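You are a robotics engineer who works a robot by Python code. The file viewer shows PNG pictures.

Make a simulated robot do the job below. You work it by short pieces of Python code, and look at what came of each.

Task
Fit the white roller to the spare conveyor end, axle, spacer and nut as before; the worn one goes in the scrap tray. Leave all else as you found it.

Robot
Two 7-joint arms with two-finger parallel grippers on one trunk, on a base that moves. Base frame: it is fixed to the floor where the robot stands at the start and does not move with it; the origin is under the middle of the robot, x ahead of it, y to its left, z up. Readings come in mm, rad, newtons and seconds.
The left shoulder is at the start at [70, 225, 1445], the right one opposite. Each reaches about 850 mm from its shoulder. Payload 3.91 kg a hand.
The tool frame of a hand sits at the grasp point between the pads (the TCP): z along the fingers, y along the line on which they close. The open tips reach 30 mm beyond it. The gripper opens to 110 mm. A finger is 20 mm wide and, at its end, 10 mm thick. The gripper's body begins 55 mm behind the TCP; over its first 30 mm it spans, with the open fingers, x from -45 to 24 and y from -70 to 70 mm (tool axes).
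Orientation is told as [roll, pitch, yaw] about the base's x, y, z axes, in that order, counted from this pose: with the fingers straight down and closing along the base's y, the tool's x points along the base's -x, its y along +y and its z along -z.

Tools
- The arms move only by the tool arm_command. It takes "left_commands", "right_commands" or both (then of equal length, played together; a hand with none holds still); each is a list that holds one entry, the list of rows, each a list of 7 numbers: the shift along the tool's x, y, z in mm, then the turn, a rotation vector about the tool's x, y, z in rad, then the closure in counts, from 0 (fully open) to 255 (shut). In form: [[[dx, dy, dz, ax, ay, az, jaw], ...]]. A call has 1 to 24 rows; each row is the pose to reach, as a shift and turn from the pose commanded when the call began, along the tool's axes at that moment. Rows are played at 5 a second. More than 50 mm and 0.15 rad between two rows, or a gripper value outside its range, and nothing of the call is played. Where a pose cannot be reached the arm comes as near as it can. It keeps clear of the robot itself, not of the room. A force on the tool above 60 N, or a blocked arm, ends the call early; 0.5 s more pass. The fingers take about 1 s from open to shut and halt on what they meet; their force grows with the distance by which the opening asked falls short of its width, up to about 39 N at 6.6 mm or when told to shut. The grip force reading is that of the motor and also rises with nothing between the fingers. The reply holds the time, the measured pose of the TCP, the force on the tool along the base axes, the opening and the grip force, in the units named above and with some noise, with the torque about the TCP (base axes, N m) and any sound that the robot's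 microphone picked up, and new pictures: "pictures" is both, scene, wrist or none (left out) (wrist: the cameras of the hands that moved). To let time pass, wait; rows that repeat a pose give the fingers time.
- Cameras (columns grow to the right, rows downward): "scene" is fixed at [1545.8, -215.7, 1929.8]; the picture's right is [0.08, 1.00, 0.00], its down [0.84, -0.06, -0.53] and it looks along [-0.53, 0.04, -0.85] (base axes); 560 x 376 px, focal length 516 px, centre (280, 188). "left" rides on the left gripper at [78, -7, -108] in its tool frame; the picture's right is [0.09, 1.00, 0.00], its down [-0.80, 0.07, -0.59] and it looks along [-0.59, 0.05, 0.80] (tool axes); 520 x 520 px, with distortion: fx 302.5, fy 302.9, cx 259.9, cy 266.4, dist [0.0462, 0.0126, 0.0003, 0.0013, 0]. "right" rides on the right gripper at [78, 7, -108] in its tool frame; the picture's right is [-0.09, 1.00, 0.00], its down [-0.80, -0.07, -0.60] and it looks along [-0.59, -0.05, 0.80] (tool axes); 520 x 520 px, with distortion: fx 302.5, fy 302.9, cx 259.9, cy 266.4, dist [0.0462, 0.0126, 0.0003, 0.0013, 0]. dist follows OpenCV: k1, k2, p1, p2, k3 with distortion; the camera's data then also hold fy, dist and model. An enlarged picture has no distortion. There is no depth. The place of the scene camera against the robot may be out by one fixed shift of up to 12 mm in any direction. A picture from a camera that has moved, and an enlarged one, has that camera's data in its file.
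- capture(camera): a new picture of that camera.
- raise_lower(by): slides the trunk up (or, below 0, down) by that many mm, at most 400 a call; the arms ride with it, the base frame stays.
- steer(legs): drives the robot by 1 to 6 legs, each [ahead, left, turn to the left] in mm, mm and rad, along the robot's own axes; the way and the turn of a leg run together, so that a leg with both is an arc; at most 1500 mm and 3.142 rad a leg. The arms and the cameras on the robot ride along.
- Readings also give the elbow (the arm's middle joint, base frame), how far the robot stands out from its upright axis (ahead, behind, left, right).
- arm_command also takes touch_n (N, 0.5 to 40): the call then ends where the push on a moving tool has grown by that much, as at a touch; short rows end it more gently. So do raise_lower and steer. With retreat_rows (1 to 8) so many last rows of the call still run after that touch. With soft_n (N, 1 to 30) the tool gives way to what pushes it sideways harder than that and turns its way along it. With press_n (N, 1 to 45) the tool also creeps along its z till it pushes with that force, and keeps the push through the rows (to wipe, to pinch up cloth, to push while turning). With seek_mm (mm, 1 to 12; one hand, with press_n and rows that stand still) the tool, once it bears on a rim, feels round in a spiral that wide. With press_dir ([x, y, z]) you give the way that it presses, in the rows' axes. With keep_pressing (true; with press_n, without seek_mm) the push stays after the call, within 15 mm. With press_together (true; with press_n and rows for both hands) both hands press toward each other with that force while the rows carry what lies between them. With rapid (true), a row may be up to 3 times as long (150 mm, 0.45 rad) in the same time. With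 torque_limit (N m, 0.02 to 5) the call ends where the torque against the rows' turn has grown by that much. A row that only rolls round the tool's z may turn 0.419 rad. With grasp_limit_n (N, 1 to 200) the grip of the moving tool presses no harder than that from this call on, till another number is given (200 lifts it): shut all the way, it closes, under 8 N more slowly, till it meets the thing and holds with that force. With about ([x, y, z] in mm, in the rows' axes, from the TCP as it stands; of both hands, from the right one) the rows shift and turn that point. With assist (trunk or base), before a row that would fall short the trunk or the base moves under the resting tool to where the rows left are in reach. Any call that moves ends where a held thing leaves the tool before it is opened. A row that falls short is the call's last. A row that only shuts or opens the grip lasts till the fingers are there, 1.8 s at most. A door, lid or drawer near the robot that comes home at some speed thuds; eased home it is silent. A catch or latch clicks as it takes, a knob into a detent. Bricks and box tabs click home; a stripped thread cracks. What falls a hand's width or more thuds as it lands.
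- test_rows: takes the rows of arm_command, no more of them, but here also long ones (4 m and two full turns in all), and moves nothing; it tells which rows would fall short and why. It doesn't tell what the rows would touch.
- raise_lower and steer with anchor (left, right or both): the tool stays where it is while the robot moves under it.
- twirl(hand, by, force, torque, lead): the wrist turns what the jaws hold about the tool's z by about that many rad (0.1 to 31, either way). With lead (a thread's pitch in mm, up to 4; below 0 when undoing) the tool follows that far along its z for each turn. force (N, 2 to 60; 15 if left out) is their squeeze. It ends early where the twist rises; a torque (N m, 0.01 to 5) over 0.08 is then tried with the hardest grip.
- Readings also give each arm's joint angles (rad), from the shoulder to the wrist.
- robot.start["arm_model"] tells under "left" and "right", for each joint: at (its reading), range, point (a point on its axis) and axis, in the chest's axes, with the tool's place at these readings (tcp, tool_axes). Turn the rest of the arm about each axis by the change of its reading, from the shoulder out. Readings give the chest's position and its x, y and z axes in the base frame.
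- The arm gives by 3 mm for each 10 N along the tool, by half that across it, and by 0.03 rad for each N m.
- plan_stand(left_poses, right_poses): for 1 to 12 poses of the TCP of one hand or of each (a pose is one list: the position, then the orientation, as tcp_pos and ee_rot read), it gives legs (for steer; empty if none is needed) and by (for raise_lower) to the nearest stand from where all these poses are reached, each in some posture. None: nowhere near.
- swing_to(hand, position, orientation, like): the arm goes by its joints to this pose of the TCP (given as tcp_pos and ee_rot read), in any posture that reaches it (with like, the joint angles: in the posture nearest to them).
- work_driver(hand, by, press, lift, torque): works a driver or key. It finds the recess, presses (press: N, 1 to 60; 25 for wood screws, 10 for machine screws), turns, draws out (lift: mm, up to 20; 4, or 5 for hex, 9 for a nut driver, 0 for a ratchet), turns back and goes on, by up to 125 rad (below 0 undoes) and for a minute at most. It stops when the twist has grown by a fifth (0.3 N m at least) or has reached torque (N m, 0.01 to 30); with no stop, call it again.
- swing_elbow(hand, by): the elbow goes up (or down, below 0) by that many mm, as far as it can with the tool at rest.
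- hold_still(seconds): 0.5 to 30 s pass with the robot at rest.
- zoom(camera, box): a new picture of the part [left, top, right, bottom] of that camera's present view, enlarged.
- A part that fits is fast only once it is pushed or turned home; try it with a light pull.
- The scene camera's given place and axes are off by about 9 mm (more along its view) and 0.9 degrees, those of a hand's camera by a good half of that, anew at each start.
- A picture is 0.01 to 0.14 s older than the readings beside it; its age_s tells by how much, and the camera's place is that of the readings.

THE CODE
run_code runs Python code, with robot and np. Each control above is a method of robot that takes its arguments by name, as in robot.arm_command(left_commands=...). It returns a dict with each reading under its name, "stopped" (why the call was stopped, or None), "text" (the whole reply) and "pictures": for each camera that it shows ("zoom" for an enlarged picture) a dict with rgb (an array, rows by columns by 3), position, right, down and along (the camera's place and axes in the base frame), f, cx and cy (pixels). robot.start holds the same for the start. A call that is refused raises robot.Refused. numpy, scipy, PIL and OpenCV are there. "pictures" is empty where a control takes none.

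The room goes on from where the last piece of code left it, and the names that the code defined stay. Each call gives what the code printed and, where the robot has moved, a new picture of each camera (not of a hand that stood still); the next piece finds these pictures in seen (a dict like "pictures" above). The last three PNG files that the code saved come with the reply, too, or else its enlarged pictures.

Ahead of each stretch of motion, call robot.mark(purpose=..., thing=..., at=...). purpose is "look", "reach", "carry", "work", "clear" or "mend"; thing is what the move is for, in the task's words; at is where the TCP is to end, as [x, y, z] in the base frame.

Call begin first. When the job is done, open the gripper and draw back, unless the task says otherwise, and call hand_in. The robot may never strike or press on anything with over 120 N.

Request:
begin()

```text
The code runs in /workdir/runs/start0.
t: 0.0
left_tcp_pos: [477.3, 127.6, 927.4]
left_ee_rot: [0.0, 0.003, 0.001]
left_ft_force: [0.3, -0.6, -0.2]
left_torque: [0.0, -0.01, -0.02]
left_grip_width: 109.9
left_grasp_force: 0.1
left_joint angles: [0.122, -0.023, -0.216, 1.419, -0.122, -1.539, 0.34]
left_elbow: [127.1, 211.4, 1151.0]
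right_tcp_pos: [507.8, -316.9, 964.4]
right_ee_rot: [0.0, 0.001, 0.0]
right_ft_force: [1.2, 0.6, -0.5]
right_torque: [-0.03, 0.02, 0.01]
right_grip_width: 110.0
right_grasp_force: 0.2
right_joint angles: [0.211, 0.044, 0.211, 1.412, -0.026, -1.625, -0.188]
right_elbow: [152.9, -243.8, 1157.6]
trunk travel left (down, up): [-940.0, 0.0]
robot x, y, heading: [-1.5, 1.3, -0.001]
stands out: [553.0, 265.0, 280.0, 388.0]
chest position: [5.7, -1.8, 1445.0]
chest axes: [[1.0, 0.0, -0.0035], [0.0, 1.0, 0.0006], [0.0035, -0.0006, 1.0]]
at 0 s; pictures: scene, right, left
```

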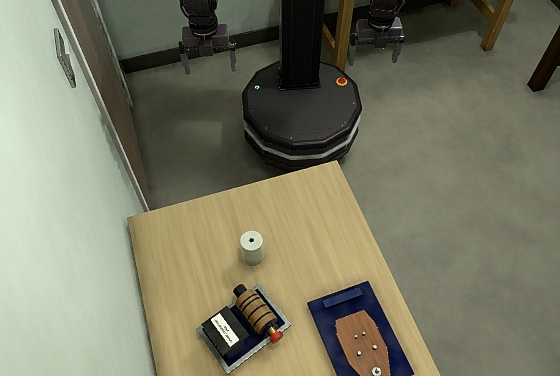

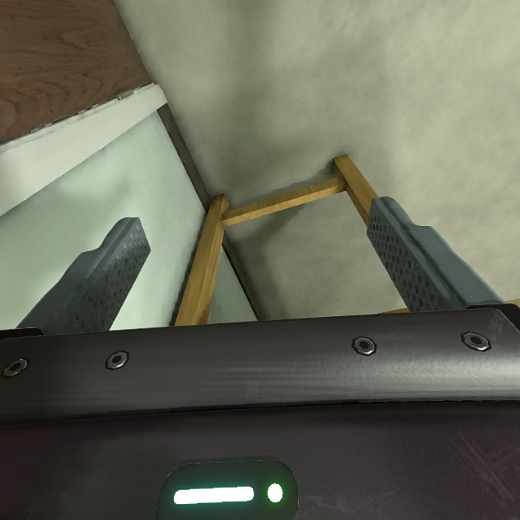

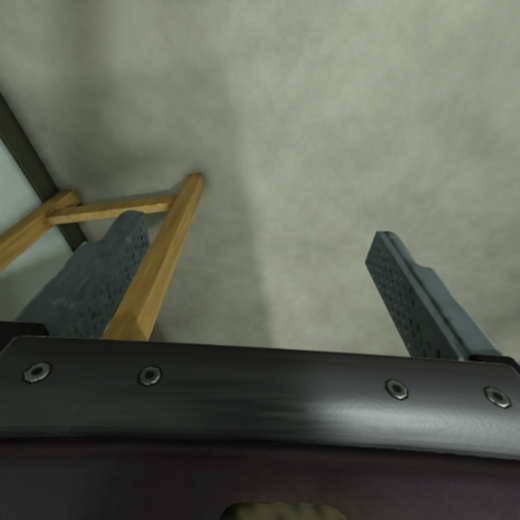

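```python
print(robot.start.keys())
print(robot.start['arm_model'])
for k,v in robot.start['pictures'].items():
    print(k,{a:b for a,b in v.items() if a!='rgb'})
z1=robot.zoom(camera='scene',box=[185,270,305,376])
z2=robot.zoom(camera='scene',box=[295,270,425,376])
z3=robot.zoom(camera='scene',box=[220,220,285,285])
for z in (z1,z2,z3):
    v=z['pictures']['zoom'];print(v['rgb'].shape,{a:b for a,b in v.items() if a!='rgb'})
```

```text
dict_keys(['stopped', 'text', 't', 'left_tcp_pos', 'left_ee_rot', 'left_ft_force', 'left_torque', 'left_grip_width', 'left_grasp_force', 'left_joint angles', 'left_elbow', 'right_tcp_pos', 'right_ee_rot', 'right_ft_force', 'right_torque', 'right_grip_width', 'right_grasp_force', 'right_joint angles', 'right_elbow', 'trunk travel left (down, up)', 'robot x, y, heading', 'stands out', 'chest position', 'chest axes', 'pictures', 'arm_model'])
{'left': {'at': [0.122, -0.02269, -0.21677, 1.41825, -0.12287, -1.53973, 0.34069], 'range': [[-1.15192, 2.96706], [-0.40143, 2.56563], [-2.56563, 2.56563], [0.03491, 2.51327], [-1.46608, 1.46608], [-2.00713, 2.00713], [-3.00197, 3.00197]], 'point': [[65.0, 155.9, 0.3], [65.0, 225.9, 0.3], [76.2, 223.8, -89.0], [121.8, 214.6, -294.7], [399.6, 153.2, -321.8], [470.2, 128.1, -323.7], [470.5, 128.1, -378.7]], 'axis': [[0.0, -1.0, 0.0006], [0.9921, 0.0001, 0.1251], [-0.1251, 0.0232, 0.9919], [-0.2162, -0.9763, -0.0044], [0.0234, -0.0097, 0.9997], [-0.3343, -0.9425, -0.0013], [-0.0059, 0.0007, 1.0]], 'slides': [False, False, False, False, False, False, False], 'tcp': [471.3, 128.0, -513.7], 'tool_axes': [[-1.0, 0.0001, -0.0059], [0.0001, 1.0, -0.0007], [0.0059, -0.0007, -1.0]]}, 'right': {'at': [0.21049, 0.04363, 0.21049, 1.41249, -0.02566, -1.6249, -0.18919], 'range': [[-1.15192, 2.96706], [-0.40143, 2.56563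], [-2.56563, 2.56563], [0.03491, 2.51327], [-1.46608, 1.46608], [-2.00713, 2.00713], [-3.00197, 3.00197]], 'point': [[65.0, -154.1, 0.5], [65.0, -224.1, 0.6], [84.0, -228.1, -87.3], [147.7, -241.6, -288.0], [426.8, -302.5, -290.8], [500.3, -316.6, -286.3], [500.6, -316.6, -341.3]], 'axis': [[0.0, -1.0, 0.0006], [-0.9772, -0.0001, -0.2123], [0.2121, -0.0443, -0.9762], [-0.2132, -0.977, -0.002], [0.0592, -0.0108, -0.9982], [-0.1882, -0.9821, -0.0005], [0.006, -0.0007, -1.0]], 'slides': [False, False, False, False, False, False, False], 'tcp': [501.4, -316.7, -476.3], 'tool_axes': [[-1.0, 0.0001, -0.006], [0.0001, 1.0, -0.0007], [0.006, -0.0007, -1.0]]}}
scene {'position': array([1545.8, -215.7, 1929.8]), 'right': array([0.0768, 0.997 , 0.    ]), 'down': array([ 0.8429, -0.0649, -0.5341]), 'along': array([-0.5325,  0.041 , -0.8454]), 'f': 516.5, 'cx': 280.0, 'cy': 188.0, 'age_s': 0.055}
right {'position': array([ 430.8, -311.5, 1073. ]), 'right': array([8.740e-02, 9.962e-01, 5.000e-04]), 'down': array([ 0.8013, -0.0706,  0.5942]), 'along': array([ 0.5919, -0.0514, -0.8044]), 'f': 302.5, 'cx': 259.9, 'cy': 266.4, 'fy': 302.9, 'dist': array([0.0462, 0.0126, 0.0003, 0.0013, 0.    ]), 'model': 'radial', 'age_s': 0.021}
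left {'position': array([ 400.8,  120.8, 1035.5]), 'right': array([-0.0877,  0.9961, -0.001 ]), 'down': array([0.8025, 0.0712, 0.5924]), 'along': array([ 0.5903,  0.0511, -0.8056]), 'f': 302.5, 'cx': 259.9, 'cy': 266.4, 'fy': 302.9, 'dist': array([0.0462, 0.0126, 0.0003, 0.0013, 0.    ]), 'model': 'radial', 'age_s': 0.049}
(376, 560, 3) {'position': array([1545.8, -215.7, 1929.8]), 'right': array([0.0768, 0.997 , 0.    ]), 'down': array([ 0.8429, -0.0649, -0.5341]), 'along': array([-0.5325,  0.041 , -0.8454]), 'f': 1832.2, 'cx': 404.2, 'cy': -290.9, 'age_s': 0.055}
(376, 560, 3) {'position': array([1545.8, -215.7, 1929.8]), 'right': array([0.0768, 0.997 , 0.    ]), 'down': array([ 0.8429, -0.0649, -0.5341]), 'along': array([-0.5325,  0.041 , -0.8454]), 'f': 1832.2, 'cx': -3.8, 'cy': -290.9, 'age_s': 0.055}
(376, 560, 3) {'position': array([1545.8, -215.7, 1929.8]), 'right': array([0.0768, 0.997 , 0.    ]), 'down': array([ 0.8429, -0.0649, -0.5341]), 'along': array([-0.5325,  0.041 , -0.8454]), 'f': 2987.9, 'cx': 439.1, 'cy': -185.1, 'age_s': 0.055}
at 0 s; pictures: 002_zoom.png, 003_zoom.png, 004_zoom.png
```

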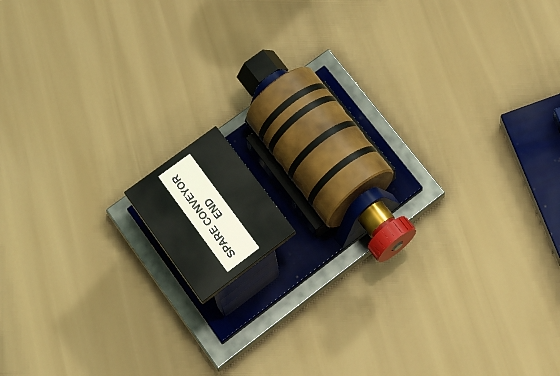

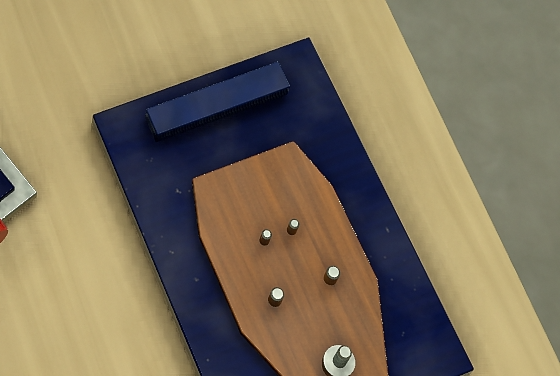

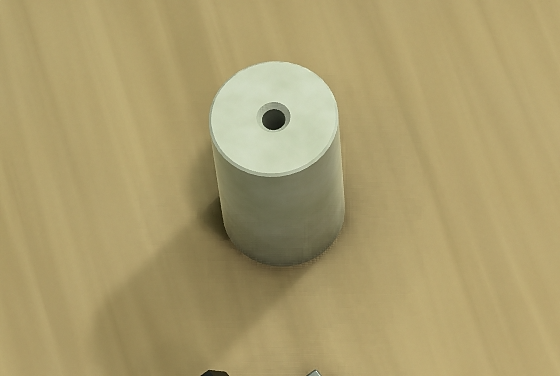

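```python
za=robot.zoom(camera='scene',box=[222,275,272,315])
zb=robot.zoom(camera='scene',box=[250,312,300,352])
zc=robot.zoom(camera='scene',box=[215,280,300,350])
for z in (za,zb,zc):
    v=z['pictures']['zoom'];print(v['rgb'].shape,{a:b for a,b in v.items() if a!='rgb'})
```

```text
(376, 560, 3) {'position': array([1545.8, -215.7, 1929.8]), 'right': array([0.0768, 0.997 , 0.    ]), 'down': array([ 0.8429, -0.0649, -0.5341]), 'along': array([-0.5325,  0.041 , -0.8454]), 'f': 4855.3, 'cx': 590.2, 'cy': -817.8, 'age_s': 0.055}
(376, 560, 3) {'position': array([1545.8, -215.7, 1929.8]), 'right': array([0.0768, 0.997 , 0.    ]), 'down': array([ 0.8429, -0.0649, -0.5341]), 'along': array([-0.5325,  0.041 , -0.8454]), 'f': 4855.3, 'cx': 327.0, 'cy': -1165.6, 'age_s': 0.055}
(376, 560, 3) {'position': array([1545.8, -215.7, 1929.8]), 'right': array([0.0768, 0.997 , 0.    ]), 'down': array([ 0.8429, -0.0649, -0.5341]), 'along': array([-0.5325,  0.041 , -0.8454]), 'f': 2774.5, 'cx': 400.9, 'cy': -494.2, 'age_s': 0.055}
at 0 s; pictures: 005_zoom.png, 006_zoom.png, 007_zoom.png
```

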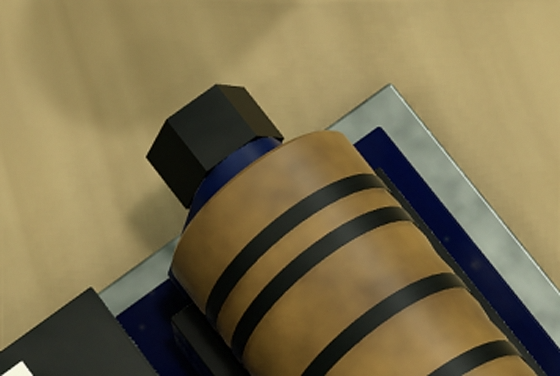

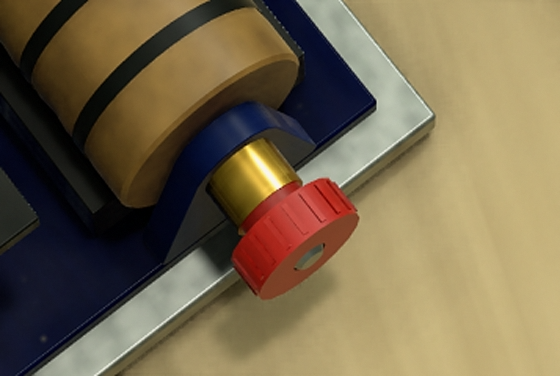

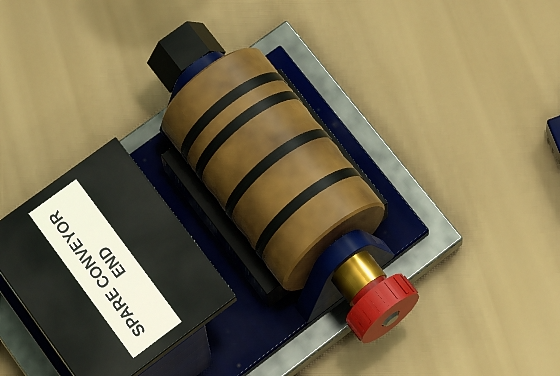

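```python
import cv2
from PIL import Image, ImageDraw
from scipy.spatial.transform import Rotation as Rot
np.set_printoptions(precision=3,suppress=True,linewidth=150)
def ray(p,u,v):
    x=(u-p['cx'])/p['f']; y=(v-p['cy'])/p.get('fy',p['f'])
    if 'dist' in p and p['dist'] is not None:
        K=np.array([[p['f'],0,p['cx']],[0,p['fy'],p['cy']],[0,0,1]])
        x,y=cv2.undistortPoints(np.array([[[u,v]]],float),K,np.array(p['dist']))[0,0]
    d=np.array(p['along'])+x*np.array(p['right'])+y*np.array(p['down'])
    return np.array(p['position'],float),d/np.linalg.norm(d)
def onz(p,u,v,z):
    o,d=ray(p,u,v); return o+d*(z-o[2])/d[2]
def proj(p,P):
    P=np.atleast_2d(P)-np.array(p['position'])
    c=np.stack([P@p['right'],P@p['down'],P@p['along']],1)
    K=np.array([[p['f'],0,p['cx']],[0,p.get('fy',p['f']),p['cy']],[0,0,1]])
    dist=np.array(p['dist']) if 'dist' in p else np.zeros(5)
    return cv2.projectPoints(c,np.zeros(3),np.zeros(3),K,dist)[0][:,0]
def tri(obs):
    A=np.zeros((3,3));b=np.zeros(3);rs=[]
    for p,u,v in obs:
        o,d=ray(p,u,v);M=np.eye(3)-np.outer(d,d);A+=M;b+=M@o;rs.append((o,M))
    X=np.linalg.solve(A,b)
    return X,[float(np.linalg.norm(M@(X-o))) for o,M in rs]
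S0=robot.start['pictures']['scene'];R0=robot.start['pictures']['right'];L0=robot.start['pictures']['left']
for z in (700,750,800,850,900):
    print(z,[onz(S0,*q,z)[:2] for q in [(128,217),(337,161),(438,376),(157,376)]])
print('feet',onz(R0,217,197,0),onz(R0,342,156,0),onz(L0,197,174,0),onz(L0,70,192,0))
a=robot.zoom(camera='right',box=[370,250,520,350])
b=robot.zoom(camera='scene',box=[110,140,360,260])
c=robot.zoom(camera='left',box=[0,150,260,370])
```

```text
700 [array([ 832.446, -575.414]), array([691.182,  16.606]), array([1306.653,  165.567]), array([1257.236, -475.957])]
750 [array([ 861.449, -560.79 ]), array([725.928,   7.161]), array([1316.376,  150.066]), array([1268.968, -465.376])]
800 [array([ 890.452, -546.165]), array([760.674,  -2.284]), array([1326.099,  134.565]), array([1280.7  , -454.795])]
850 [array([ 919.455, -531.54 ]), array([795.42 , -11.729]), array([1335.822,  119.064]), array([1292.432, -444.213])]
900 [array([ 948.457, -516.915]), array([830.167, -21.174]), array([1345.545,  103.562]), array([1304.164, -433.632])]
feet [ 883.235 -512.619    0.   ] [774.444 -57.2     0.   ] [784.483 -64.85    0.   ] [ 893.73  -512.073    0.   ]
at 0 s; pictures: 008_zoom.png, 009_zoom.png, 010_zoom.png
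```

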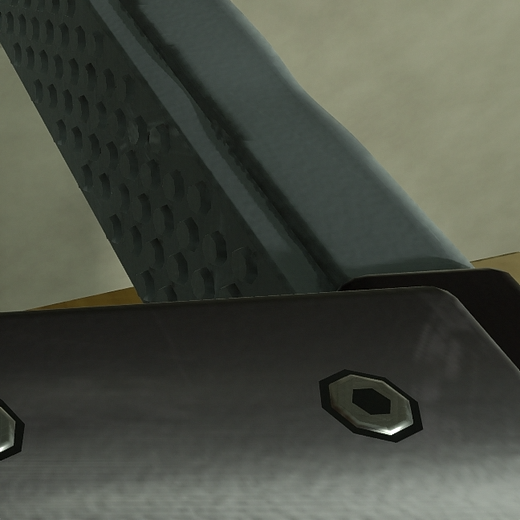

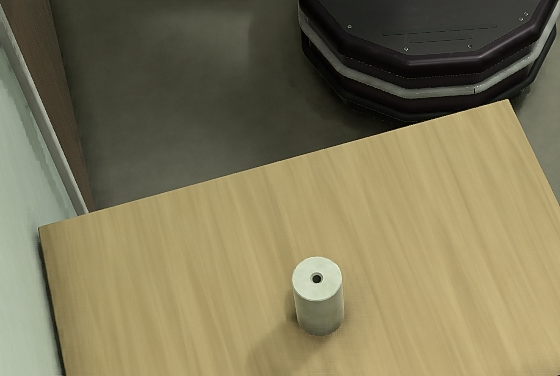

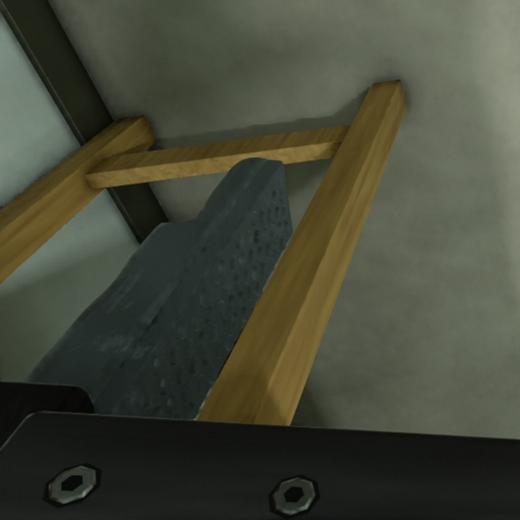

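```python
Z1=z1['pictures']['zoom'];Z3=z3['pictures']['zoom'];ZA=za['pictures']['zoom'];ZB=zb['pictures']['zoom'];ZC=zc['pictures']['zoom']
zt=750
c=[onz(Z1,*q,zt+10) for q in [(329,49),(444,192),(219,367),(107,209)]]
print(np.array(c))
for i in range(4):
    d=c[(i+1)%4]-c[i];print(np.linalg.norm(d),np.degrees(np.arctan2(d[1],d[0])))
a=(c[1]-c[0]+c[2]-c[3]);a/=np.linalg.norm(a);n=np.array([-a[1],a[0],0])
def onplane(p,u,v,P,N):
    o,d=ray(p,u,v);return o+d*((np.array(P)-o)@N)/(d@N)
foot=onz(ZB,163,264,zt+15);print('foot',foot,(foot-c[1])@a,(foot-c[1])@n)
for nm,q in dict(sp_l=(209,181),sp_r=(266,139)).items():
    P=onplane(ZB,*q,foot,a);print(nm,P,(P-c[1])@a,(P-c[1])@n)
P=onplane(ZB,237.5,160,foot,a);print(P)
for nm,q in dict(nutface=(310,255),nl=(260,296),nr=(357,213)).items():
    Q=onz(ZB,*q,P[2]);print(nm,Q,(Q-c[1])@a,(Q-c[1])@n)
print('white',onz(Z3,283,211,zt),onz(Z3,222,211,zt),onz(Z3,345,211,zt),[onz(Z3,274,117,zt+h) for h in (70,80,90,100)])
```

```text
[[1076.036 -230.514  760.   ]
 [1179.648 -161.666  760.   ]
 [1277.823 -309.405  760.   ]
 [1174.037 -379.086  760.   ]]
124.40029962346983 33.60316974496249
177.38363523404288 -56.395421008399886
125.0075511410651 -146.1227411155291
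177.9826550226997 123.40954928203175
foot [1212.495 -229.391  765.   ] -10.303294582015912 -74.56173367463182
sp_l [1204.283 -217.098  801.   ] -10.303294582015917 -59.778073930463776
sp_r [1194.924 -203.086  799.487] -10.303294582016003 -42.9285550884553
[1199.618 -210.113  800.246]
nutface [1223.121 -194.815  800.246] 17.73764469654069 -51.71183927457107
nl [1231.67  -207.05   800.246] 18.051033707020522 -66.63432156119731
nr [1214.207 -183.149  800.246] 16.80558645564001 -37.05966763186966
white [ 998.821 -241.056  750.   ] [ 996.802 -267.267  750.   ] [1000.873 -214.416  750.   ] [array([ 988.655, -241.184,  820.   ]), array([ 993.676, -240.954,  830.   ]), array([ 998.696, -240.724,  840.   ]), array([1003.716, -240.495,  850.   ])]
at 0 s; pictures: none, as the robot has not moved
```

```python
from scipy.optimize import least_squares
AM=robot.start['arm_model']
RD=np.diag([-1.,1,-1])
def rpy2R(e): return Rot.from_euler('xyz',e).as_matrix()@RD
def R2rpy(R): return Rot.from_matrix(R@RD).as_euler('xyz')
def rv(v): return Rot.from_rotvec(np.array(v,float)).as_matrix()
def rod(k,t):
    K=np.array([[0,-k[2],k[1]],[k[2],0,-k[0]],[-k[1],k[0],0]]);return np.eye(3)+np.sin(t)*K+(1-np.cos(t))*K@K
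MD={h:dict(at=np.array(AM[h]['at']),rg=np.array(AM[h]['range']),pt=np.array(AM[h]['point']),ax=np.array([np.array(x)/np.linalg.norm(x) for x in AM[h]['axis']]),tcp=np.array(AM[h]['tcp']),T=np.array(AM[h]['tool_axes']).T) for h in AM}
def fk(h,q):
    m=MD[h];R=np.eye(3);t=np.zeros(3);pts=[]
    for i in range(7):
        pts.append(R@m['pt'][i]+t)
        Ri=rod(m['ax'][i],q[i]-m['at'][i]);ti=m['pt'][i]-Ri@m['pt'][i]
        t=R@ti+t;R=R@Ri
    return R@m['tcp']+t,R@m['T'],np.array(pts)
def ik(h,P,R,chest,hd,q0=None):
    m=MD[h];C=rod([0,0,1],hd);Pc=C.T@(np.array(P)-chest);Rc=C.T@R
    q0=m['at'] if q0 is None else q0
    def f(q):
        p,r,_=fk(h,q);return np.r_[(p-Pc),200*Rot.from_matrix(r@Rc.T).as_rotvec(),1.0*(q-m['at'])]
    s=least_squares(f,np.clip(q0,m['rg'][:,0]+.06,m['rg'][:,1]-.06),bounds=(m['rg'][:,0]+.05,m['rg'][:,1]-.05),max_nfev=60)
    return s.x,np.linalg.norm(s.fun[:6])
Z=np.array([0,0,1.])
def frame(x,z):
    z=np.array(z,float);z/=np.linalg.norm(z);x=np.array(x,float);x=x-z*(x@z);x/=np.linalg.norm(x);return np.c_[x,np.cross(z,x),z]
O=np.array([1156,-239,800.])
RL=frame(a,-Z);RR=frame(-a,-Z)
d=np.radians
# swing s>0 : wrist toward robot (+n)
def sw(s): return rod(a,-d(s))
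print(sw(30)@Z@n)
poses=[('left',O+73*a+sw(s)@Z*15,sw(s)@RL) for s in (-45,0,60)]+[('right',O-k*a+sw(s)@Z*15,sw(s)@RR) for k,s in ((63,0),(63,30),(260,30),(260,0))]+[('left',O,frame(-a,-Z-a))]
for st in [(1050,270,-70,1300),(1000,260,-62,1300),(1000,260,-62,1230),(1080,280,-76,1280)]:
    print(st)
    for h,P,R in poses:
        q,e=ik(h,P,R,np.array([st[0],st[1],st[3]]),d(st[2]));print('  ',h,q,round(e,1))
```

```text
0.5
(1050, 270, -70, 1300)
   left [ 0.947 -0.295  0.206  0.122 -0.001 -1.684 -1.082] 29.6
   left [ 0.399 -0.149 -0.385  1.116 -0.616 -1.536 -0.304] 0.0
   left [ 0.955  0.108 -2.1    1.318  0.109 -1.441  0.554] 0.0
   right [ 0.373 -0.025 -0.087  1.183 -0.713 -1.557 -1.008] 0.0
   right [ 0.101  0.34  -0.424  1.578 -0.395 -0.968 -0.912] 0.0
   right [ 0.19   0.39   0.055  1.285 -0.765 -0.794 -1.102] 0.0
   right [ 0.57   0.217  0.145  0.864 -0.768 -1.424 -1.289] 0.0
   left [ 0.273 -0.351  0.176  1.015 -0.764 -0.984  2.402] 0.0
(1000, 260, -62, 1300)
   left [ 0.958 -0.339  0.125  0.122 -0.    -1.674 -1.146] 46.0
   left [ 0.474 -0.177 -0.421  1.004 -0.635 -1.496 -0.384] 0.0
   left [ 0.963  0.106 -2.149  1.303  0.309 -1.32   0.337] 0.0
   right [ 0.318 -0.017 -0.031  1.256 -0.683 -1.58  -0.953] 0.0
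   right [ 0.061  0.386 -0.44   1.63  -0.302 -1.003 -0.83 ] 0.0
   right [ 0.04   0.421  0.112  1.431 -0.725 -0.81  -0.988] 0.0
   right [ 0.439  0.204  0.29   1.039 -0.829 -1.498 -1.193] 0.0
   left [ 0.38  -0.351  0.187  0.855 -0.796 -1.009  2.335] 0.0
(1000, 260, -62, 1230)
   left [ 1.056 -0.351  0.174  0.11  -0.031 -1.831 -1.088] 23.3
   left [ 0.429 -0.258 -0.296  1.208 -0.667 -1.733 -0.432] 0.0
   left [ 1.098  0.199 -2.044  1.56   0.008 -1.434  0.507] 0.0
   right [ 0.315 -0.128  0.074  1.448 -0.658 -1.807 -1.058] 0.0
   right [ 0.046  0.319 -0.278  1.803 -0.532 -1.187 -0.758] 0.0
   right [ 0.084  0.346  0.284  1.584 -1.003 -0.996 -0.869] 0.0
   right [ 0.459  0.073  0.458  1.26  -0.795 -1.766 -1.33 ] 0.0
   left [ 0.372 -0.351  0.132  1.063 -1.075 -1.104  2.702] 0.0
(1080, 280, -76, 1280)
   left [ 0.97  -0.255  0.274  0.123 -0.002 -1.736 -1.034] 13.2
   left [ 0.349 -0.151 -0.313  1.23  -0.603 -1.621 -0.278] 0.0
   left [ 0.955  0.162 -1.998  1.388 -0.051 -1.536  0.669] 0.0
   right [ 0.439 -0.066 -0.103  1.141 -0.735 -1.593 -1.06 ] 0.0
   right [ 0.158  0.28  -0.392  1.557 -0.51  -0.999 -0.952] 0.0
   right [ 0.324  0.337  0.04   1.194 -0.821 -0.842 -1.177] 0.0
   right [ 0.696  0.185  0.07   0.743 -0.707 -1.422 -1.387] 0.0
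   left [ 0.216 -0.351  0.178  1.161 -0.781 -1.005  2.505] 0.0
at 0 s; pictures: none, as the robot has not moved
```

```python
robot.mark(purpose='reach',thing='spare conveyor end',at=[1333,-145,927])
r=robot.steer(legs=[[757,868,float(d(-70))]])
print(r['text'])
```

```text
t: 6.3
left_tcp_pos: [1342.3, -144.3, 927.6]
left_ee_rot: [0.003, 0.001, -1.21]
left_ft_force: [0.0, 0.0, -0.2]
left_torque: [0.0, -0.02, -0.01]
left_grip_width: 109.9
left_grasp_force: 0.1
left_joint angles: [0.124, -0.023, -0.216, 1.417, -0.122, -1.541, 0.34]
left_elbow: [1304.8, 218.5, 1151.0]
right_tcp_pos: [936.9, -328.1, 963.9]
right_ee_rot: [0.0, 0.0, -1.211]
right_ft_force: [-0.2, 0.2, -0.1]
right_torque: [-0.02, -0.02, -0.01]
right_grip_width: 110.0
right_grasp_force: 0.1
right_joint angles: [0.211, 0.044, 0.211, 1.41, -0.026, -1.627, -0.19]
right_elbow: [882.2, 29.5, 1155.9]
trunk travel left (down, up): [-940.0, 0.0]
robot x, y, heading: [1055.2, 260.9, -1.212]
stands out: [554.0, 265.0, 280.0, 388.0]
chest position: [1057.0, 253.3, 1444.9]
chest axes: [[0.3513, -0.9362, -0.0038], [0.9363, 0.3513, 0.0005], [0.0009, -0.0037, 1.0]]
cut short: leg 1
at 6 s; pictures: scene, right, left
```

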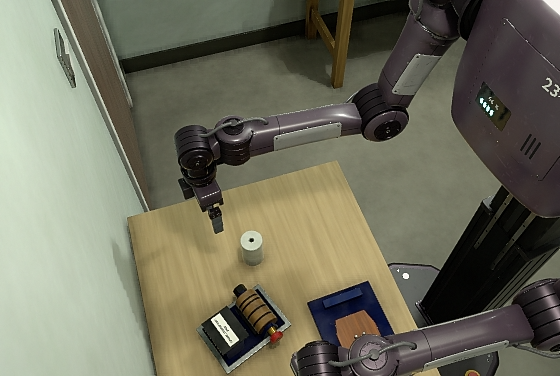

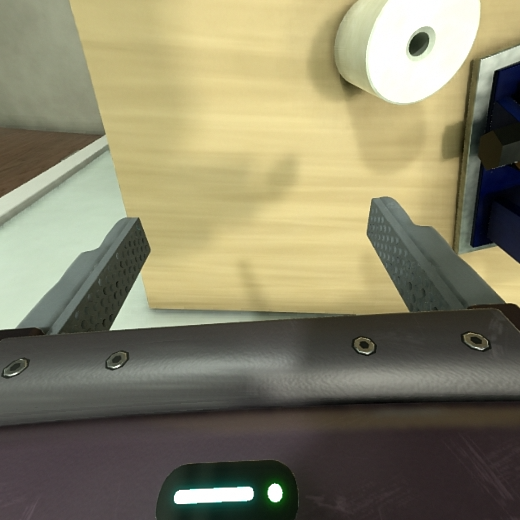

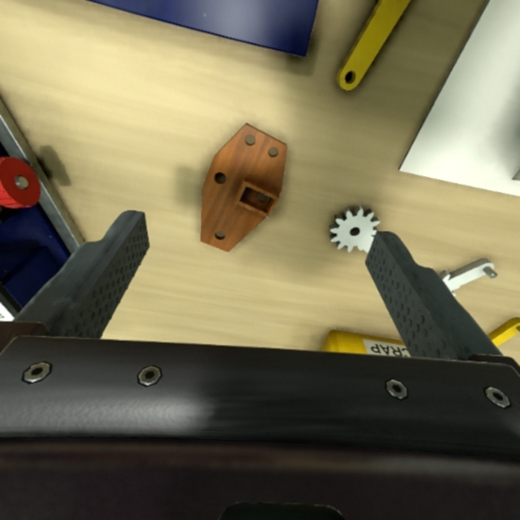

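```python
print(r['stopped'])
R1=seen['right'];L1=seen['left'];S1=seen['scene']
print('white top',tri([(R1,420,42),(Z3,274,117)]))
print('nut face',tri([(L1,21,182),(ZB,310,255)]))
print('plate c0',tri([(R1,481,59),(Z1,329,49)]),'c3',tri([(R1,461,252),(Z1,107,209)]))
print('table corner',tri([(R1,149,308),(S0,128,217)]))
ra=robot.zoom(camera='right',box=[320,0,520,200])['pictures']['zoom']
la=robot.zoom(camera='left',box=[0,110,160,330])['pictures']['zoom']
lb=robot.zoom(camera='left',box=[310,200,520,410])['pictures']['zoom']
```

```text
None
white top (array([1005.316, -236.904,  854.245]), [3.529049822263882, 3.529049822263889])
nut face (array([1230.969, -192.136,  867.964]), [11.713814892719094, 11.713814892719078])
plate c0 (array([1084.811, -227.582,  782.703]), [2.6640978914645475, 2.6640978914644995]) c3 (array([1182.553, -376.703,  788.242]), [1.5909917903592625, 1.5909917903593034])
table corner (array([ 861.361, -560.369,  775.623]), [13.872421282055482, 13.872421282055639])
at 6 s; pictures: 013_zoom.png, 014_zoom.png, 015_zoom.png
```

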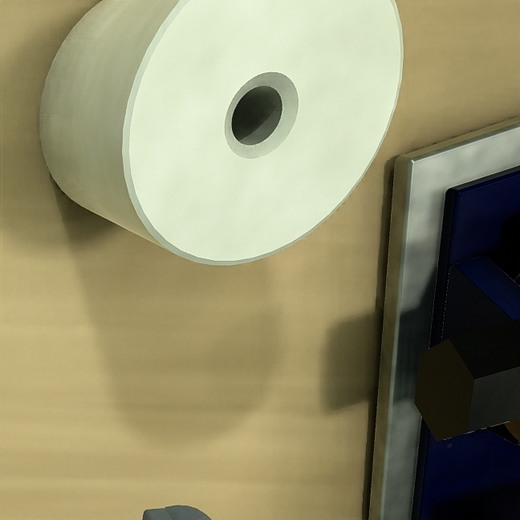

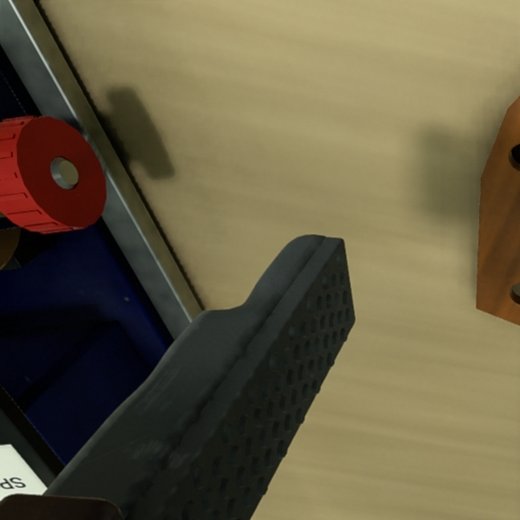

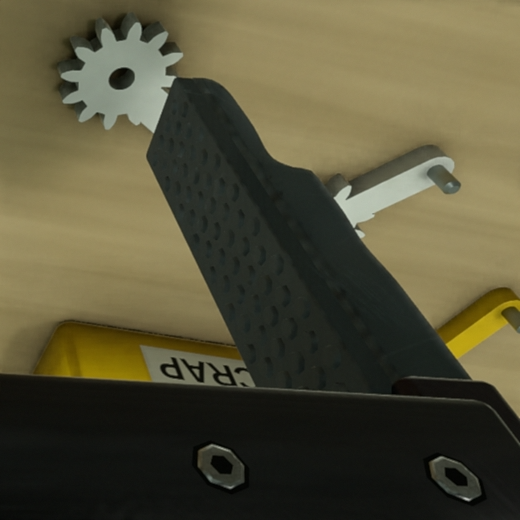

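```python
ST={'r':r}
LOG=[]
def pose(h): return np.array(ST['r'][h+'_tcp_pos'],float),rpy2R(ST['r'][h+'_ee_rot'])
JAW={'left':110.,'right':110.}
def cnt(w): return float(np.clip(255*(1-w/110),0,255))
def rlog(R): return Rot.from_matrix(R).as_rotvec()
def slerp(Ra,Rb,t): return Ra@rv(rlog(Ra.T@Rb)*t)
def ease(N):
    t=np.arange(1,N+1)/N;return 0.5*t+0.5*(3*t**2-2*t**3)
def bez(pts,t):
    pts=[np.array(p,float) for p in pts]
    while len(pts)>1: pts=[p*(1-t)+q*t for p,q in zip(pts,pts[1:])]
    return pts[0]
def path(h,P,R=None,w=None,N=None,via=(),start=None,w0=None,step=30,rstep=.11):
    P0,R0=start if start is not None else pose(h);R=R0 if R is None else R
    w0=JAW[h] if w0 is None else w0;w=w0 if w is None else w
    pts=[P0]+list(via)+[P]
    if N is None:
        L=sum(np.linalg.norm(np.array(p)-q) for p,q in zip(pts,pts[1:]))
        N=int(max(2,np.ceil(L/step),np.ceil(np.linalg.norm(rlog(R0.T@R))/rstep)))
    return [(bez(pts,t),slerp(R0,R,t),w0+(w-w0)*t) for t in ease(N)]
def torows(h,pl,ref=None):
    P0,R0=ref if ref is not None else pose(h)
    return [[[*map(float,R0.T@(P-P0)),*map(float,rlog(R0.T@R)),cnt(w)] for P,R,w in pl]]
def brief(r,hs=('left','right')):
    s=f"t={r['t']} stopped={r['stopped']}"
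    for h in hs: s+=f"\n {h}: pos {r[h+'_tcp_pos']} rot {r[h+'_ee_rot']} F {r[h+'_ft_force']} T {r[h+'_torque']} w {r[h+'_grip_width']} g {r[h+'_grasp_force']}"
    skip=('t:','left_','right_','trunk travel','robot x','stands out','chest ')
    ex=[l for l in r['text'].split('\n') if l and not l.startswith(skip)]
    ex+=[l for l in r['text'].split('\n') if 'mean' in l and l.startswith(('left_','right_'))]
    print(s,*ex,sep='\n ')
def kwrows(left,right,refs):
    kw={}
    if left: kw['left_commands']=torows('left',left,refs.get('left'))
    if right: kw['right_commands']=torows('right',right,refs.get('right'))
    return kw
def go(left=None,right=None,refs={},quiet=False,**k):
    r=robot.arm_command(**kwrows(left,right,refs),**k);ST['r']=r;LOG.append(r['text'])
    if left: JAW['left']=left[-1][2]
    if right: JAW['right']=right[-1][2]
    if not quiet: brief(r)
    return r
def test(left=None,right=None,refs={}):
    t=robot.test_rows(**kwrows(left,right,refs));print(t['text']);return t
for nm,p,qs in [('R1',R1,[(481,59),(461,252)]),('L1',la,[(20,0),(190,318)])]:
    A,B=[onz(p,*q,778) for q in qs];print(nm,A,B,np.linalg.norm(A-B),np.degrees(np.arctan2(*(B-A)[1::-1])))
print('nut',[onz(la,65,173,z) for z in (800,815,830)])
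print('head',[onz(ra,444,388,z) for z in (800,815,830)])
print('tray',[onz(L1,331,331,z) for z in (780,800,820)])
print(pose('left'),L1['position'])
```

```text
R1 [1087.271 -224.454  778.   ] [1192.032 -382.793  778.   ] 189.85832192027857 -56.51066452694975
L1 [1155.703 -195.689  778.   ] [1218.985 -299.     778.   ] 121.15147868013621 -58.51110081557312
nut [array([1182.111, -237.327,  800.   ]), array([1190.256, -226.954,  815.   ]), array([1198.4  , -216.582,  830.   ])]
head [array([1126.23 , -277.514,  800.   ]), array([1114.746, -276.252,  815.   ]), array([1103.263, -274.989,  830.   ])]
tray [array([1513.997, -295.189,  780.   ]), array([1498.069, -277.918,  800.   ]), array([1482.141, -260.646,  820.   ])]
(array([1342.3, -144.3,  927.6]), array([[-0.353,  0.936,  0.002],
       [ 0.936,  0.353,  0.002],
       [ 0.001,  0.003, -1.   ]])) [1310.2  -74.2 1035.9]
at 6 s; pictures: none, as the robot has not moved
```

```python
OBS=[] # (cam,pic,name,u,v,sigma_px)
def ob(cam,p,sig=1.0,**k):
    for nm,(u,v) in k.items(): OBS.append((cam,p,nm,u,v,sig))
ob('scene',Z1,2,c0=(329,49),c1=(444,192),c2=(219,367),c3=(107,209))
ob('scene',Z3,2,wtop=(274,116));ob('scene',ZB,3,nutf=(310,255))
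ob('right',R1,1.5,c3=(461,252));ob('right',ra,3,c0=(409,154),wtop=(262,115),headf=(444,388))
ob('left',la,2,nutf=(65,173))
ob('scene',S0,1,tc=(128,217));ob('right',R1,1.5,tc=(149,308))
CORR={c:np.zeros(6) for c in ('scene','left','right')}
def corr(cam,p,x=None):
    x=CORR[cam] if x is None else x
    M=np.c_[p['right'],p['down'],p['along']];M2=M@rv(x[:3]);q=dict(p)
    q['position']=np.array(p['position'])+M@x[3:];q['right'],q['down'],q['along']=M2.T;return q
PRI={'scene':np.r_[[.009]*3,5,5,8],'left':np.r_[[.005]*3,3,3,4],'right':np.r_[[.005]*3,3,3,4]}
PT={}
def bundle(extra=None,verbose=True):
    names=sorted({o[2] for o in OBS});cams=list(CORR)
    for nm in names:
        if nm not in PT:
            o=[o for o in OBS if o[2]==nm][0];PT[nm]=onz(o[1],o[3],o[4],830)
    x0=np.r_[np.concatenate([CORR[c] for c in cams]),np.concatenate([PT[k] for k in names])]
    def un(x): return {c:x[6*i:6*i+6] for i,c in enumerate(cams)},{k:x[18+3*i:21+3*i] for i,k in enumerate(names)}
    def f(x):
        C,P=un(x);res=[(proj(corr(c,p,C[c]),P[nm])[0]-[u,v])/s for c,p,nm,u,v,s in OBS]
        res+=[C[c]/PRI[c] for c in cams]
        if extra: res.append(np.array(extra(C,P)))
        return np.concatenate(res)
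    s=least_squares(f,x0,x_scale='jac');C,P=un(s.x);CORR.update(C);PT.update(P)
    if verbose:
        print('cost',s.cost)
        for c in cams: print(c,C[c])
        for k in names: print(k,P[k])
    return s
def ex(C,P):
    u=P['c1']-P['c0'];v=P['c2']-P['c1'];uu=u/np.linalg.norm(u);vv=v/np.linalg.norm(v)
    res=[(P[k][2]-P['c0'][2])/.2 for k in('c1','c2','c3')]+[(P['nutf'][2]-P['headf'][2])/.5,(P['nutf']-P['headf'])@vv/.7,(P['tc'][2]-P['c0'][2]+9)/3]
    for q in [(20,0),(190,318)]: res.append((onz(corr('left',la,C['left']),*q,P['c1'][2])-P['c1'])@uu/1.)
    res.append(np.linalg.norm((onz(corr('scene',Z3,C['scene']),283,211,P['tc'][2])-P['wtop'])[:2])/1.)
    return res
s=bundle(ex)
```

```text
cost 5.744874521178355
scene [ 0.017  0.     0.007 -0.913 -3.956  3.407]
left [ 0.003  0.002 -0.     1.255 -2.766  0.51 ]
right [-0.002  0.     0.002  0.61   2.858  0.398]
c0 [1068.452 -229.829  812.551]
c1 [1170.641 -164.977  812.557]
c2 [1263.033 -307.106  812.548]
c3 [1163.262 -372.666  812.556]
headf [1089.381 -276.332  852.357]
nutf [1212.313 -196.631  852.402]
tc [ 856.843 -547.932  803.379]
wtop [ 994.273 -239.684  888.34 ]
at 6 s; pictures: none, as the robot has not moved
```

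```python
def setaxis(ang):
    global a,n,RL,RR
    a=np.array([np.cos(d(ang)),np.sin(d(ang)),0]);n=np.array([-a[1],a[0],0]);RL=frame(a,-Z);RR=frame(-a,-Z)
setaxis(33)
PL=PT['nutf']+5*a+85*Z;PR=PT['headf']-5*a+90*Z
robot.mark(purpose='reach',thing='nut and axle head',at=PL.tolist())
r=robot.raise_lower(by=-120,anchor='both');ST['r']=r;brief(r);print(r['chest position'])
pl=path('left',PL,RL,w=60,N=14,via=[(pose('left')[0]+PL)/2+25*Z]);pr=path('right',PR,RR,w=60,N=14,via=[(pose('right')[0]+PR)/2+25*Z])
try: test(pl,pr)
except Exception as e: print(e)
```

```text
t=7.0 stopped=None
 left: pos [1342.5, -144.5, 928.5] rot [0.003, 0.001, -1.21] F [0.4, 1.1, 0.0] T [0.03, -0.03, 0.02] w 109.9 g 0.0
 right: pos [936.6, -328.0, 964.4] rot [-0.002, 0.0, -1.211] F [0.1, 0.4, -0.3] T [0.02, 0.01, 0.01] w 110.0 g 0.0
 right hand out of reach, approached as far as the arm can: row 1
[1056.5, 254.0, 1438.0]
every row is in reach
at 7 s; pictures: scene
```

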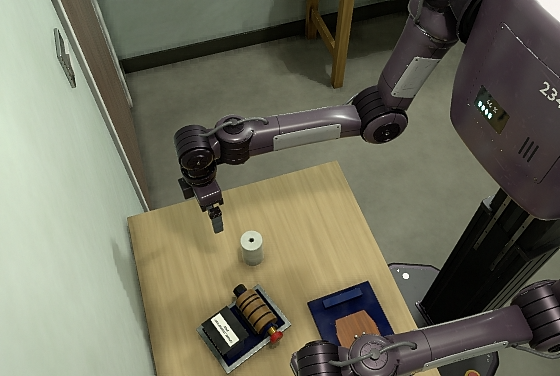

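```python
NUT=PT['nutf']-5*a;HEAD=PT['headf']+8*a
def sw(s): return rod(a,-d(s))
for s_ in (-45,-35,-25,-15,0,30,50,60):
    print('swing',s_, ik('left',NUT+sw(s_)@Z*18,sw(s_)@RL,np.array(r['chest position']),-1.212))
    test([(PL,RL,60),(NUT+18*Z,RL,40),(NUT+sw(s_)@Z*18,sw(s_)@RL,40)],[(PR,RR,60),(HEAD+18*Z,RR,30),(HEAD+18*Z,RR,30)])
```

```text
swing -45 (array([ 0.829, -0.301,  0.156,  0.122, -0.   , -1.486, -1.113]), np.float64(56.81807976695278))
left hand would fall short: row 3 (row 3: the arm would meet the robot's body; short by 10.0 mm and 0.628 rad; the last pose is in reach with the trunk moved by -150.0 mm; with assist the robot looks for a place from which the rows are in reach)
swing -35 (array([ 0.827, -0.318,  0.074,  0.122, -0.   , -1.407, -1.088]), np.float64(33.51221529475704))
left hand would fall short: row 3 (row 3: the arm would meet the robot's body; short by 6.0 mm and 0.384 rad; the last pose is in reach with the trunk moved by -100.0 mm; with assist the robot looks for a place from which the rows are in reach)
swing -25 (array([ 0.82 , -0.337, -0.02 ,  0.123, -0.002, -1.326, -1.045]), np.float64(10.820149275244935))
left hand would fall short: row 3 (row 3: the arm would meet the robot's body; short by 3.0 mm and 0.157 rad; the last pose is in reach with the trunk moved by -150.0 mm; with assist the robot looks for a place from which the rows are in reach)
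swing -15 (array([ 0.631, -0.267, -0.257,  0.459, -0.399, -1.34 , -0.603]), np.float64(0.03267970222997497))
every row is in reach
swing 0 (array([ 0.439, -0.123, -0.572,  0.861, -0.479, -1.267, -0.324]), np.float64(0.009296464225809051))
every row is in reach
swing 30 (array([ 0.493,  0.136, -1.338,  1.152,  0.023, -1.122, -0.064]), np.float64(0.010855705179178866))
every row is in reach
swing 50 (array([ 0.661,  0.058, -1.906,  1.036,  0.391, -1.178,  0.146]), np.float64(0.016361233794839204))
every row is in reach
swing 60 (array([ 0.653, -0.053, -2.119,  0.865,  0.582, -1.221,  0.17 ]), np.float64(0.04176528976985586))
every row is in reach
at 7 s; pictures: scene
```

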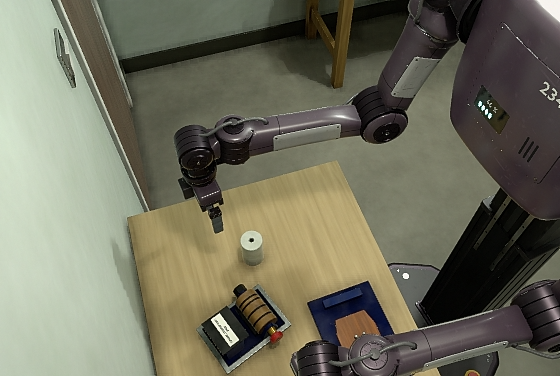

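```python
PL1=PL+110*Z;PR1=PR+110*Z
robot.mark(purpose='reach',thing='nut and axle head',at=PL1.tolist())
pl=path('left',PL1,RL,w=60,N=14);pr=path('right',PR1,RR,w=60,N=16)
pl=path('left',PL1,RL,w=60,N=16)
t=test(pl,pr)
if 'every row' in t['text']: r=go(pl,pr)
```

```text
left hand would fall short: row 7, 8, 9, 10, 11, 12, 13, 14, 15, 16 (row 7: the arm would meet the robot's body; short by 13.0 mm and 0.105 rad; another posture of the arm reaches the last pose; with assist the robot looks for a place from which the rows are in reach)
at 7 s; pictures: scene
```

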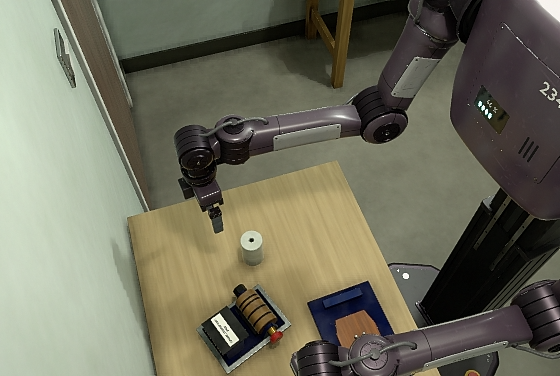

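```python
def tq(left=None,right=None,refs={}):
    return robot.test_rows(**kwrows(left,right,refs))['text']
for dz in (0,30,60,90,120):
    D=dz*Z
    print('dz',dz,'pre:',tq([(PL+D,RL,60)],[(PR+D,RR,60)])[:170])
    for s_ in (-40,-30,-20,60):
        print('   swing',s_,tq([(NUT+18*Z+D,RL,40),(NUT+sw(s_)@Z*18+D,sw(s_)@RL,40)],[(HEAD+18*Z+D,RR,30),(HEAD+18*Z+D,RR,30)])[:190])
```

```text
dz 0 pre: every row is in reach
   swing -40 left hand would fall short: row 2 (row 2: the arm would meet the robot's body; short by 8.0 mm and 0.471 rad; the last pose is in reach with the trunk moved by -350.0 mm; with assist the rob
   swing -30 left hand would fall short: row 2 (row 2: the arm would meet the robot's body; short by 5.0 mm and 0.279 rad; the last pose is in reach with the trunk moved by -150.0 mm; with assist the rob
   swing -20 left hand would fall short: row 2 (row 2: the arm would meet the robot's body; short by 2.0 mm and 0.087 rad; the last pose is in reach with the trunk moved by -100.0 mm; with assist the rob
   swing 60 every row is in reach
dz 30 pre: every row is in reach
   swing -40 left hand would fall short: row 2 (row 2: the arm would meet the robot's body; short by 5.0 mm and 0.297 rad; the last pose is in reach with the trunk moved by -100.0 mm; with assist the rob
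   swing -30 left hand would fall short: row 2 (row 2: the arm would meet the robot's body; short by 2.0 mm and 0.105 rad; the last pose is in reach with the trunk moved by -150.0 mm; with assist the rob
   swing -20 every row is in reach
   swing 60 every row is in reach
dz 60 pre: every row is in reach
   swing -40 left hand would fall short: row 2 (row 2: the arm is stretched; short by 3.0 mm and 0.175 rad; the last pose is in reach with the trunk moved by -300.0 mm; with assist the robot looks for a 
   swing -30 every row is in reach
   swing -20 every row is in reach
   swing 60 every row is in reach
dz 90 pre: every row is in reach
   swing -40 left hand would fall short: row 2 (row 2: the arm would meet the robot's body; short by 1.0 mm and 0.07 rad; the last pose is in reach with the trunk moved by -250.0 mm; with assist the robo
   swing -30 every row is in reach
   swing -20 every row is in reach
   swing 60 every row is in reach
dz 120 pre: every row is in reach
   swing -40 left hand would fall short: row 2 (row 2: the arm would meet the robot's body; short by 6.0 mm and 0.332 rad; another posture of the arm reaches the last pose; with assist the robot looks fo
   swing -30 every row is in reach
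   swing -20 every row is in reach
   swing 60 every row is in reach
at 7 s; pictures: scene
```

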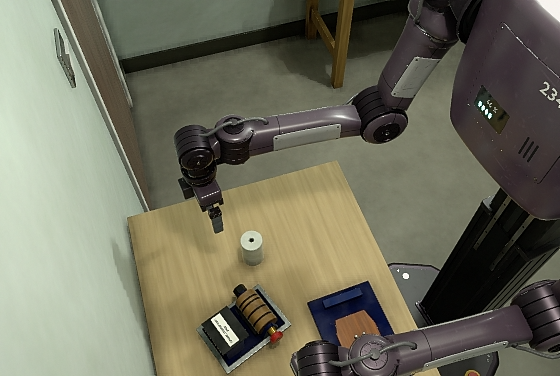

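```python
PL1=PL+80*Z;PR1=PR+75*Z
robot.mark(purpose='reach',thing='nut and axle head',at=PL1.tolist())
pl=path('left',PL1,RL,w=60,N=16,via=[PL+25*Z+40*a]);pr=path('right',PR1,RR,w=60,N=16)
t=tq(pl,pr);print(t)
if 'every row' in t: r=go(pl,pr);print(r['left_joint angles'],r['right_joint angles'],r['chest position'])
```

```text
left hand would fall short: row 9, 10, 11, 12, 13, 14, 15, 16 (row 9: the arm would meet the robot's body; short by 12.0 mm and 0.105 rad; another posture of the arm reaches the last pose; with assist the robot looks for a place from which the rows are in reach)
at 7 s; pictures: scene
```

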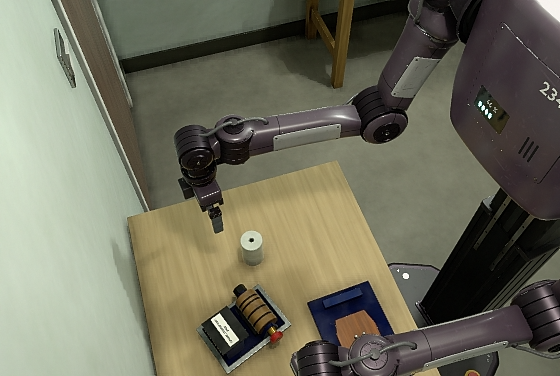

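```python
p=corr('right',ra)
for q in [(450,338),(472,377),(469,430),(437,440),(416,402),(419,350)]:
    X=onplane(p,*q,PT['headf'],a)-PT['headf'];print(round(np.linalg.norm(X),1),round(np.degrees(np.arctan2(X@n,X@Z)),1))
PL=PT['nutf']+3*a+sw(30)@Z*80;PL1=PL+80*Z
for sr in (0,-20,20):
    pl=path('left',PL1,sw(30)@RL,w=55,N=16);pr=path('right',PR1,sw(sr)@RR,w=55,N=16)
    print(sr,tq(pl,pr))
im=np.clip((ra['rgb']/255.)**.5*255,0,255).astype('uint8')[300:480,380:520]
Image.fromarray(im).resize((700,900),Image.BICUBIC).save('h.png')
```

```text
13.4 90.3
12.3 30.7
14.2 -30.6
14.7 -92.4
14.3 -148.4
14.8 151.9
0 every row is in reach
-20 right hand would fall short: row 16 (row 16: joint 6 at its end (1 is at the shoulder); short by 7.0 mm and 0.07 rad; another posture of the arm reaches the last pose; with assist the robot looks for a place from which the rows are in reach)
20 every row is in reach
at 7 s; pictures: scene, h.png
```

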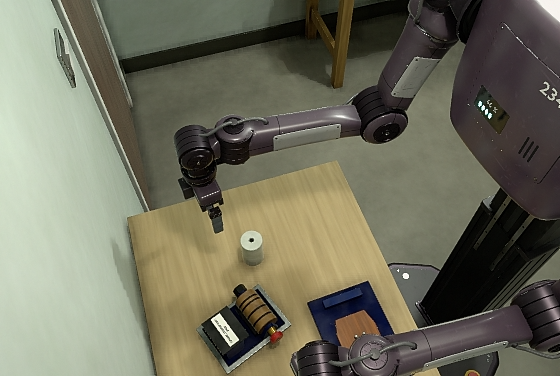

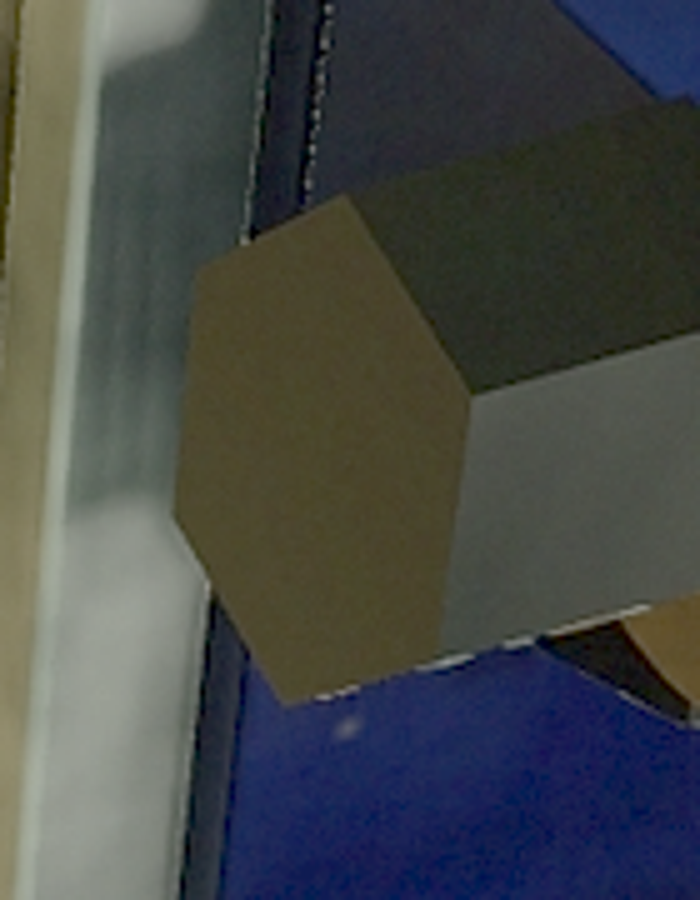

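```python
PR=PT['headf']-2*a+sw(15)@Z*88;PR1=PR+80*Z
robot.mark(purpose='reach',thing='nut and axle head',at=PL1.tolist())
pl=path('left',PL1,sw(30)@RL,w=55,N=16);pr=path('right',PR1,sw(15)@RR,w=55,N=16)
t=tq(pl,pr);print(t)
if 'every row' in t: r=go(pl,pr);print(r['left_joint angles'],r['right_joint angles'],r['chest position']);print(PL1,PR1,R2rpy(sw(30)@RL),R2rpy(sw(15)@RR))
```

```text
every row is in reach
t=11.8 stopped=None
 left: pos [1192.7, -160.1, 1002.0] rot [0.517, -0.001, -2.566] F [1.0, -0.6, -0.6] T [-0.01, -0.01, -0.01] w 54.0 g 0.1
 right: pos [1076.3, -256.9, 1019.6] rot [-0.257, -0.002, 0.575] F [-0.2, 1.0, -0.2] T [-0.03, -0.03, 0.01] w 54.0 g 0.1
 left joints allow a turn about the tool's z of: [5.061, -4.538]
 right joints allow a turn about the tool's z of: [5.934, -2.443]
[0.457, 0.281, -1.148, 1.695, -0.386, -1.506, 0.164] [0.056, -0.056, 0.049, 1.758, -0.827, -1.555, -1.012] [1056.6, 254.7, 1437.4]
[1193.043 -161.45  1001.684] [1075.299 -258.32  1017.359] [ 0.524  0.    -2.566] [-0.262  0.     0.576]
at 12 s; pictures: scene, right, left
```

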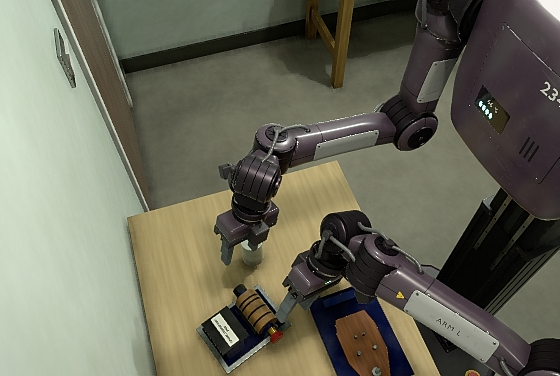

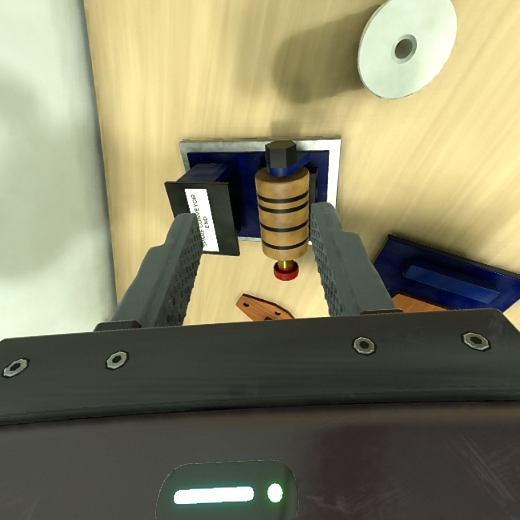

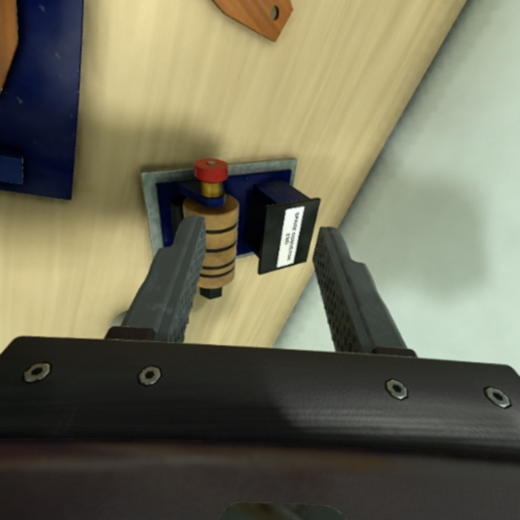

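```python
def zm(cam,box): return robot.zoom(camera=cam,box=box)['pictures']['zoom']
def show(p,fn,g=.7,k=2,pts=None,cam=None,lines=None,crop=None):
    im=np.clip((p['rgb']/255.)**g*255,0,255).astype('uint8');I=Image.fromarray(im).resize((im.shape[1]*k,im.shape[0]*k),Image.BICUBIC)
    D=ImageDraw.Draw(I);q=corr(cam,p) if cam else p
    if pts is not None:
        for u,v in (proj(q,np.array(pts))+.5)*k-.5: D.line([u-4,v,u+4,v],fill=(0,255,0));D.line([u,v-4,u,v+4],fill=(0,255,0))
    for L in lines or []: D.line([tuple(x) for x in (proj(q,np.array(L))+.5)*k-.5],fill=(0,255,255))
    if crop: I=I.crop([c*k for c in crop])
    I.save(fn)
R2=seen['right'];L2=seen['left'];POSE2={h:pose(h) for h in JAW}
r2=zm('right',[155,110,355,310]);l2=zm('left',[135,125,335,325]);r2w=zm('right',[340,0,470,130])
show(r2,'a.png');show(l2,'b.png');show(r2w,'c.png',g=1.5)
```

```text
at 12 s; pictures: a.png, b.png, c.png
```

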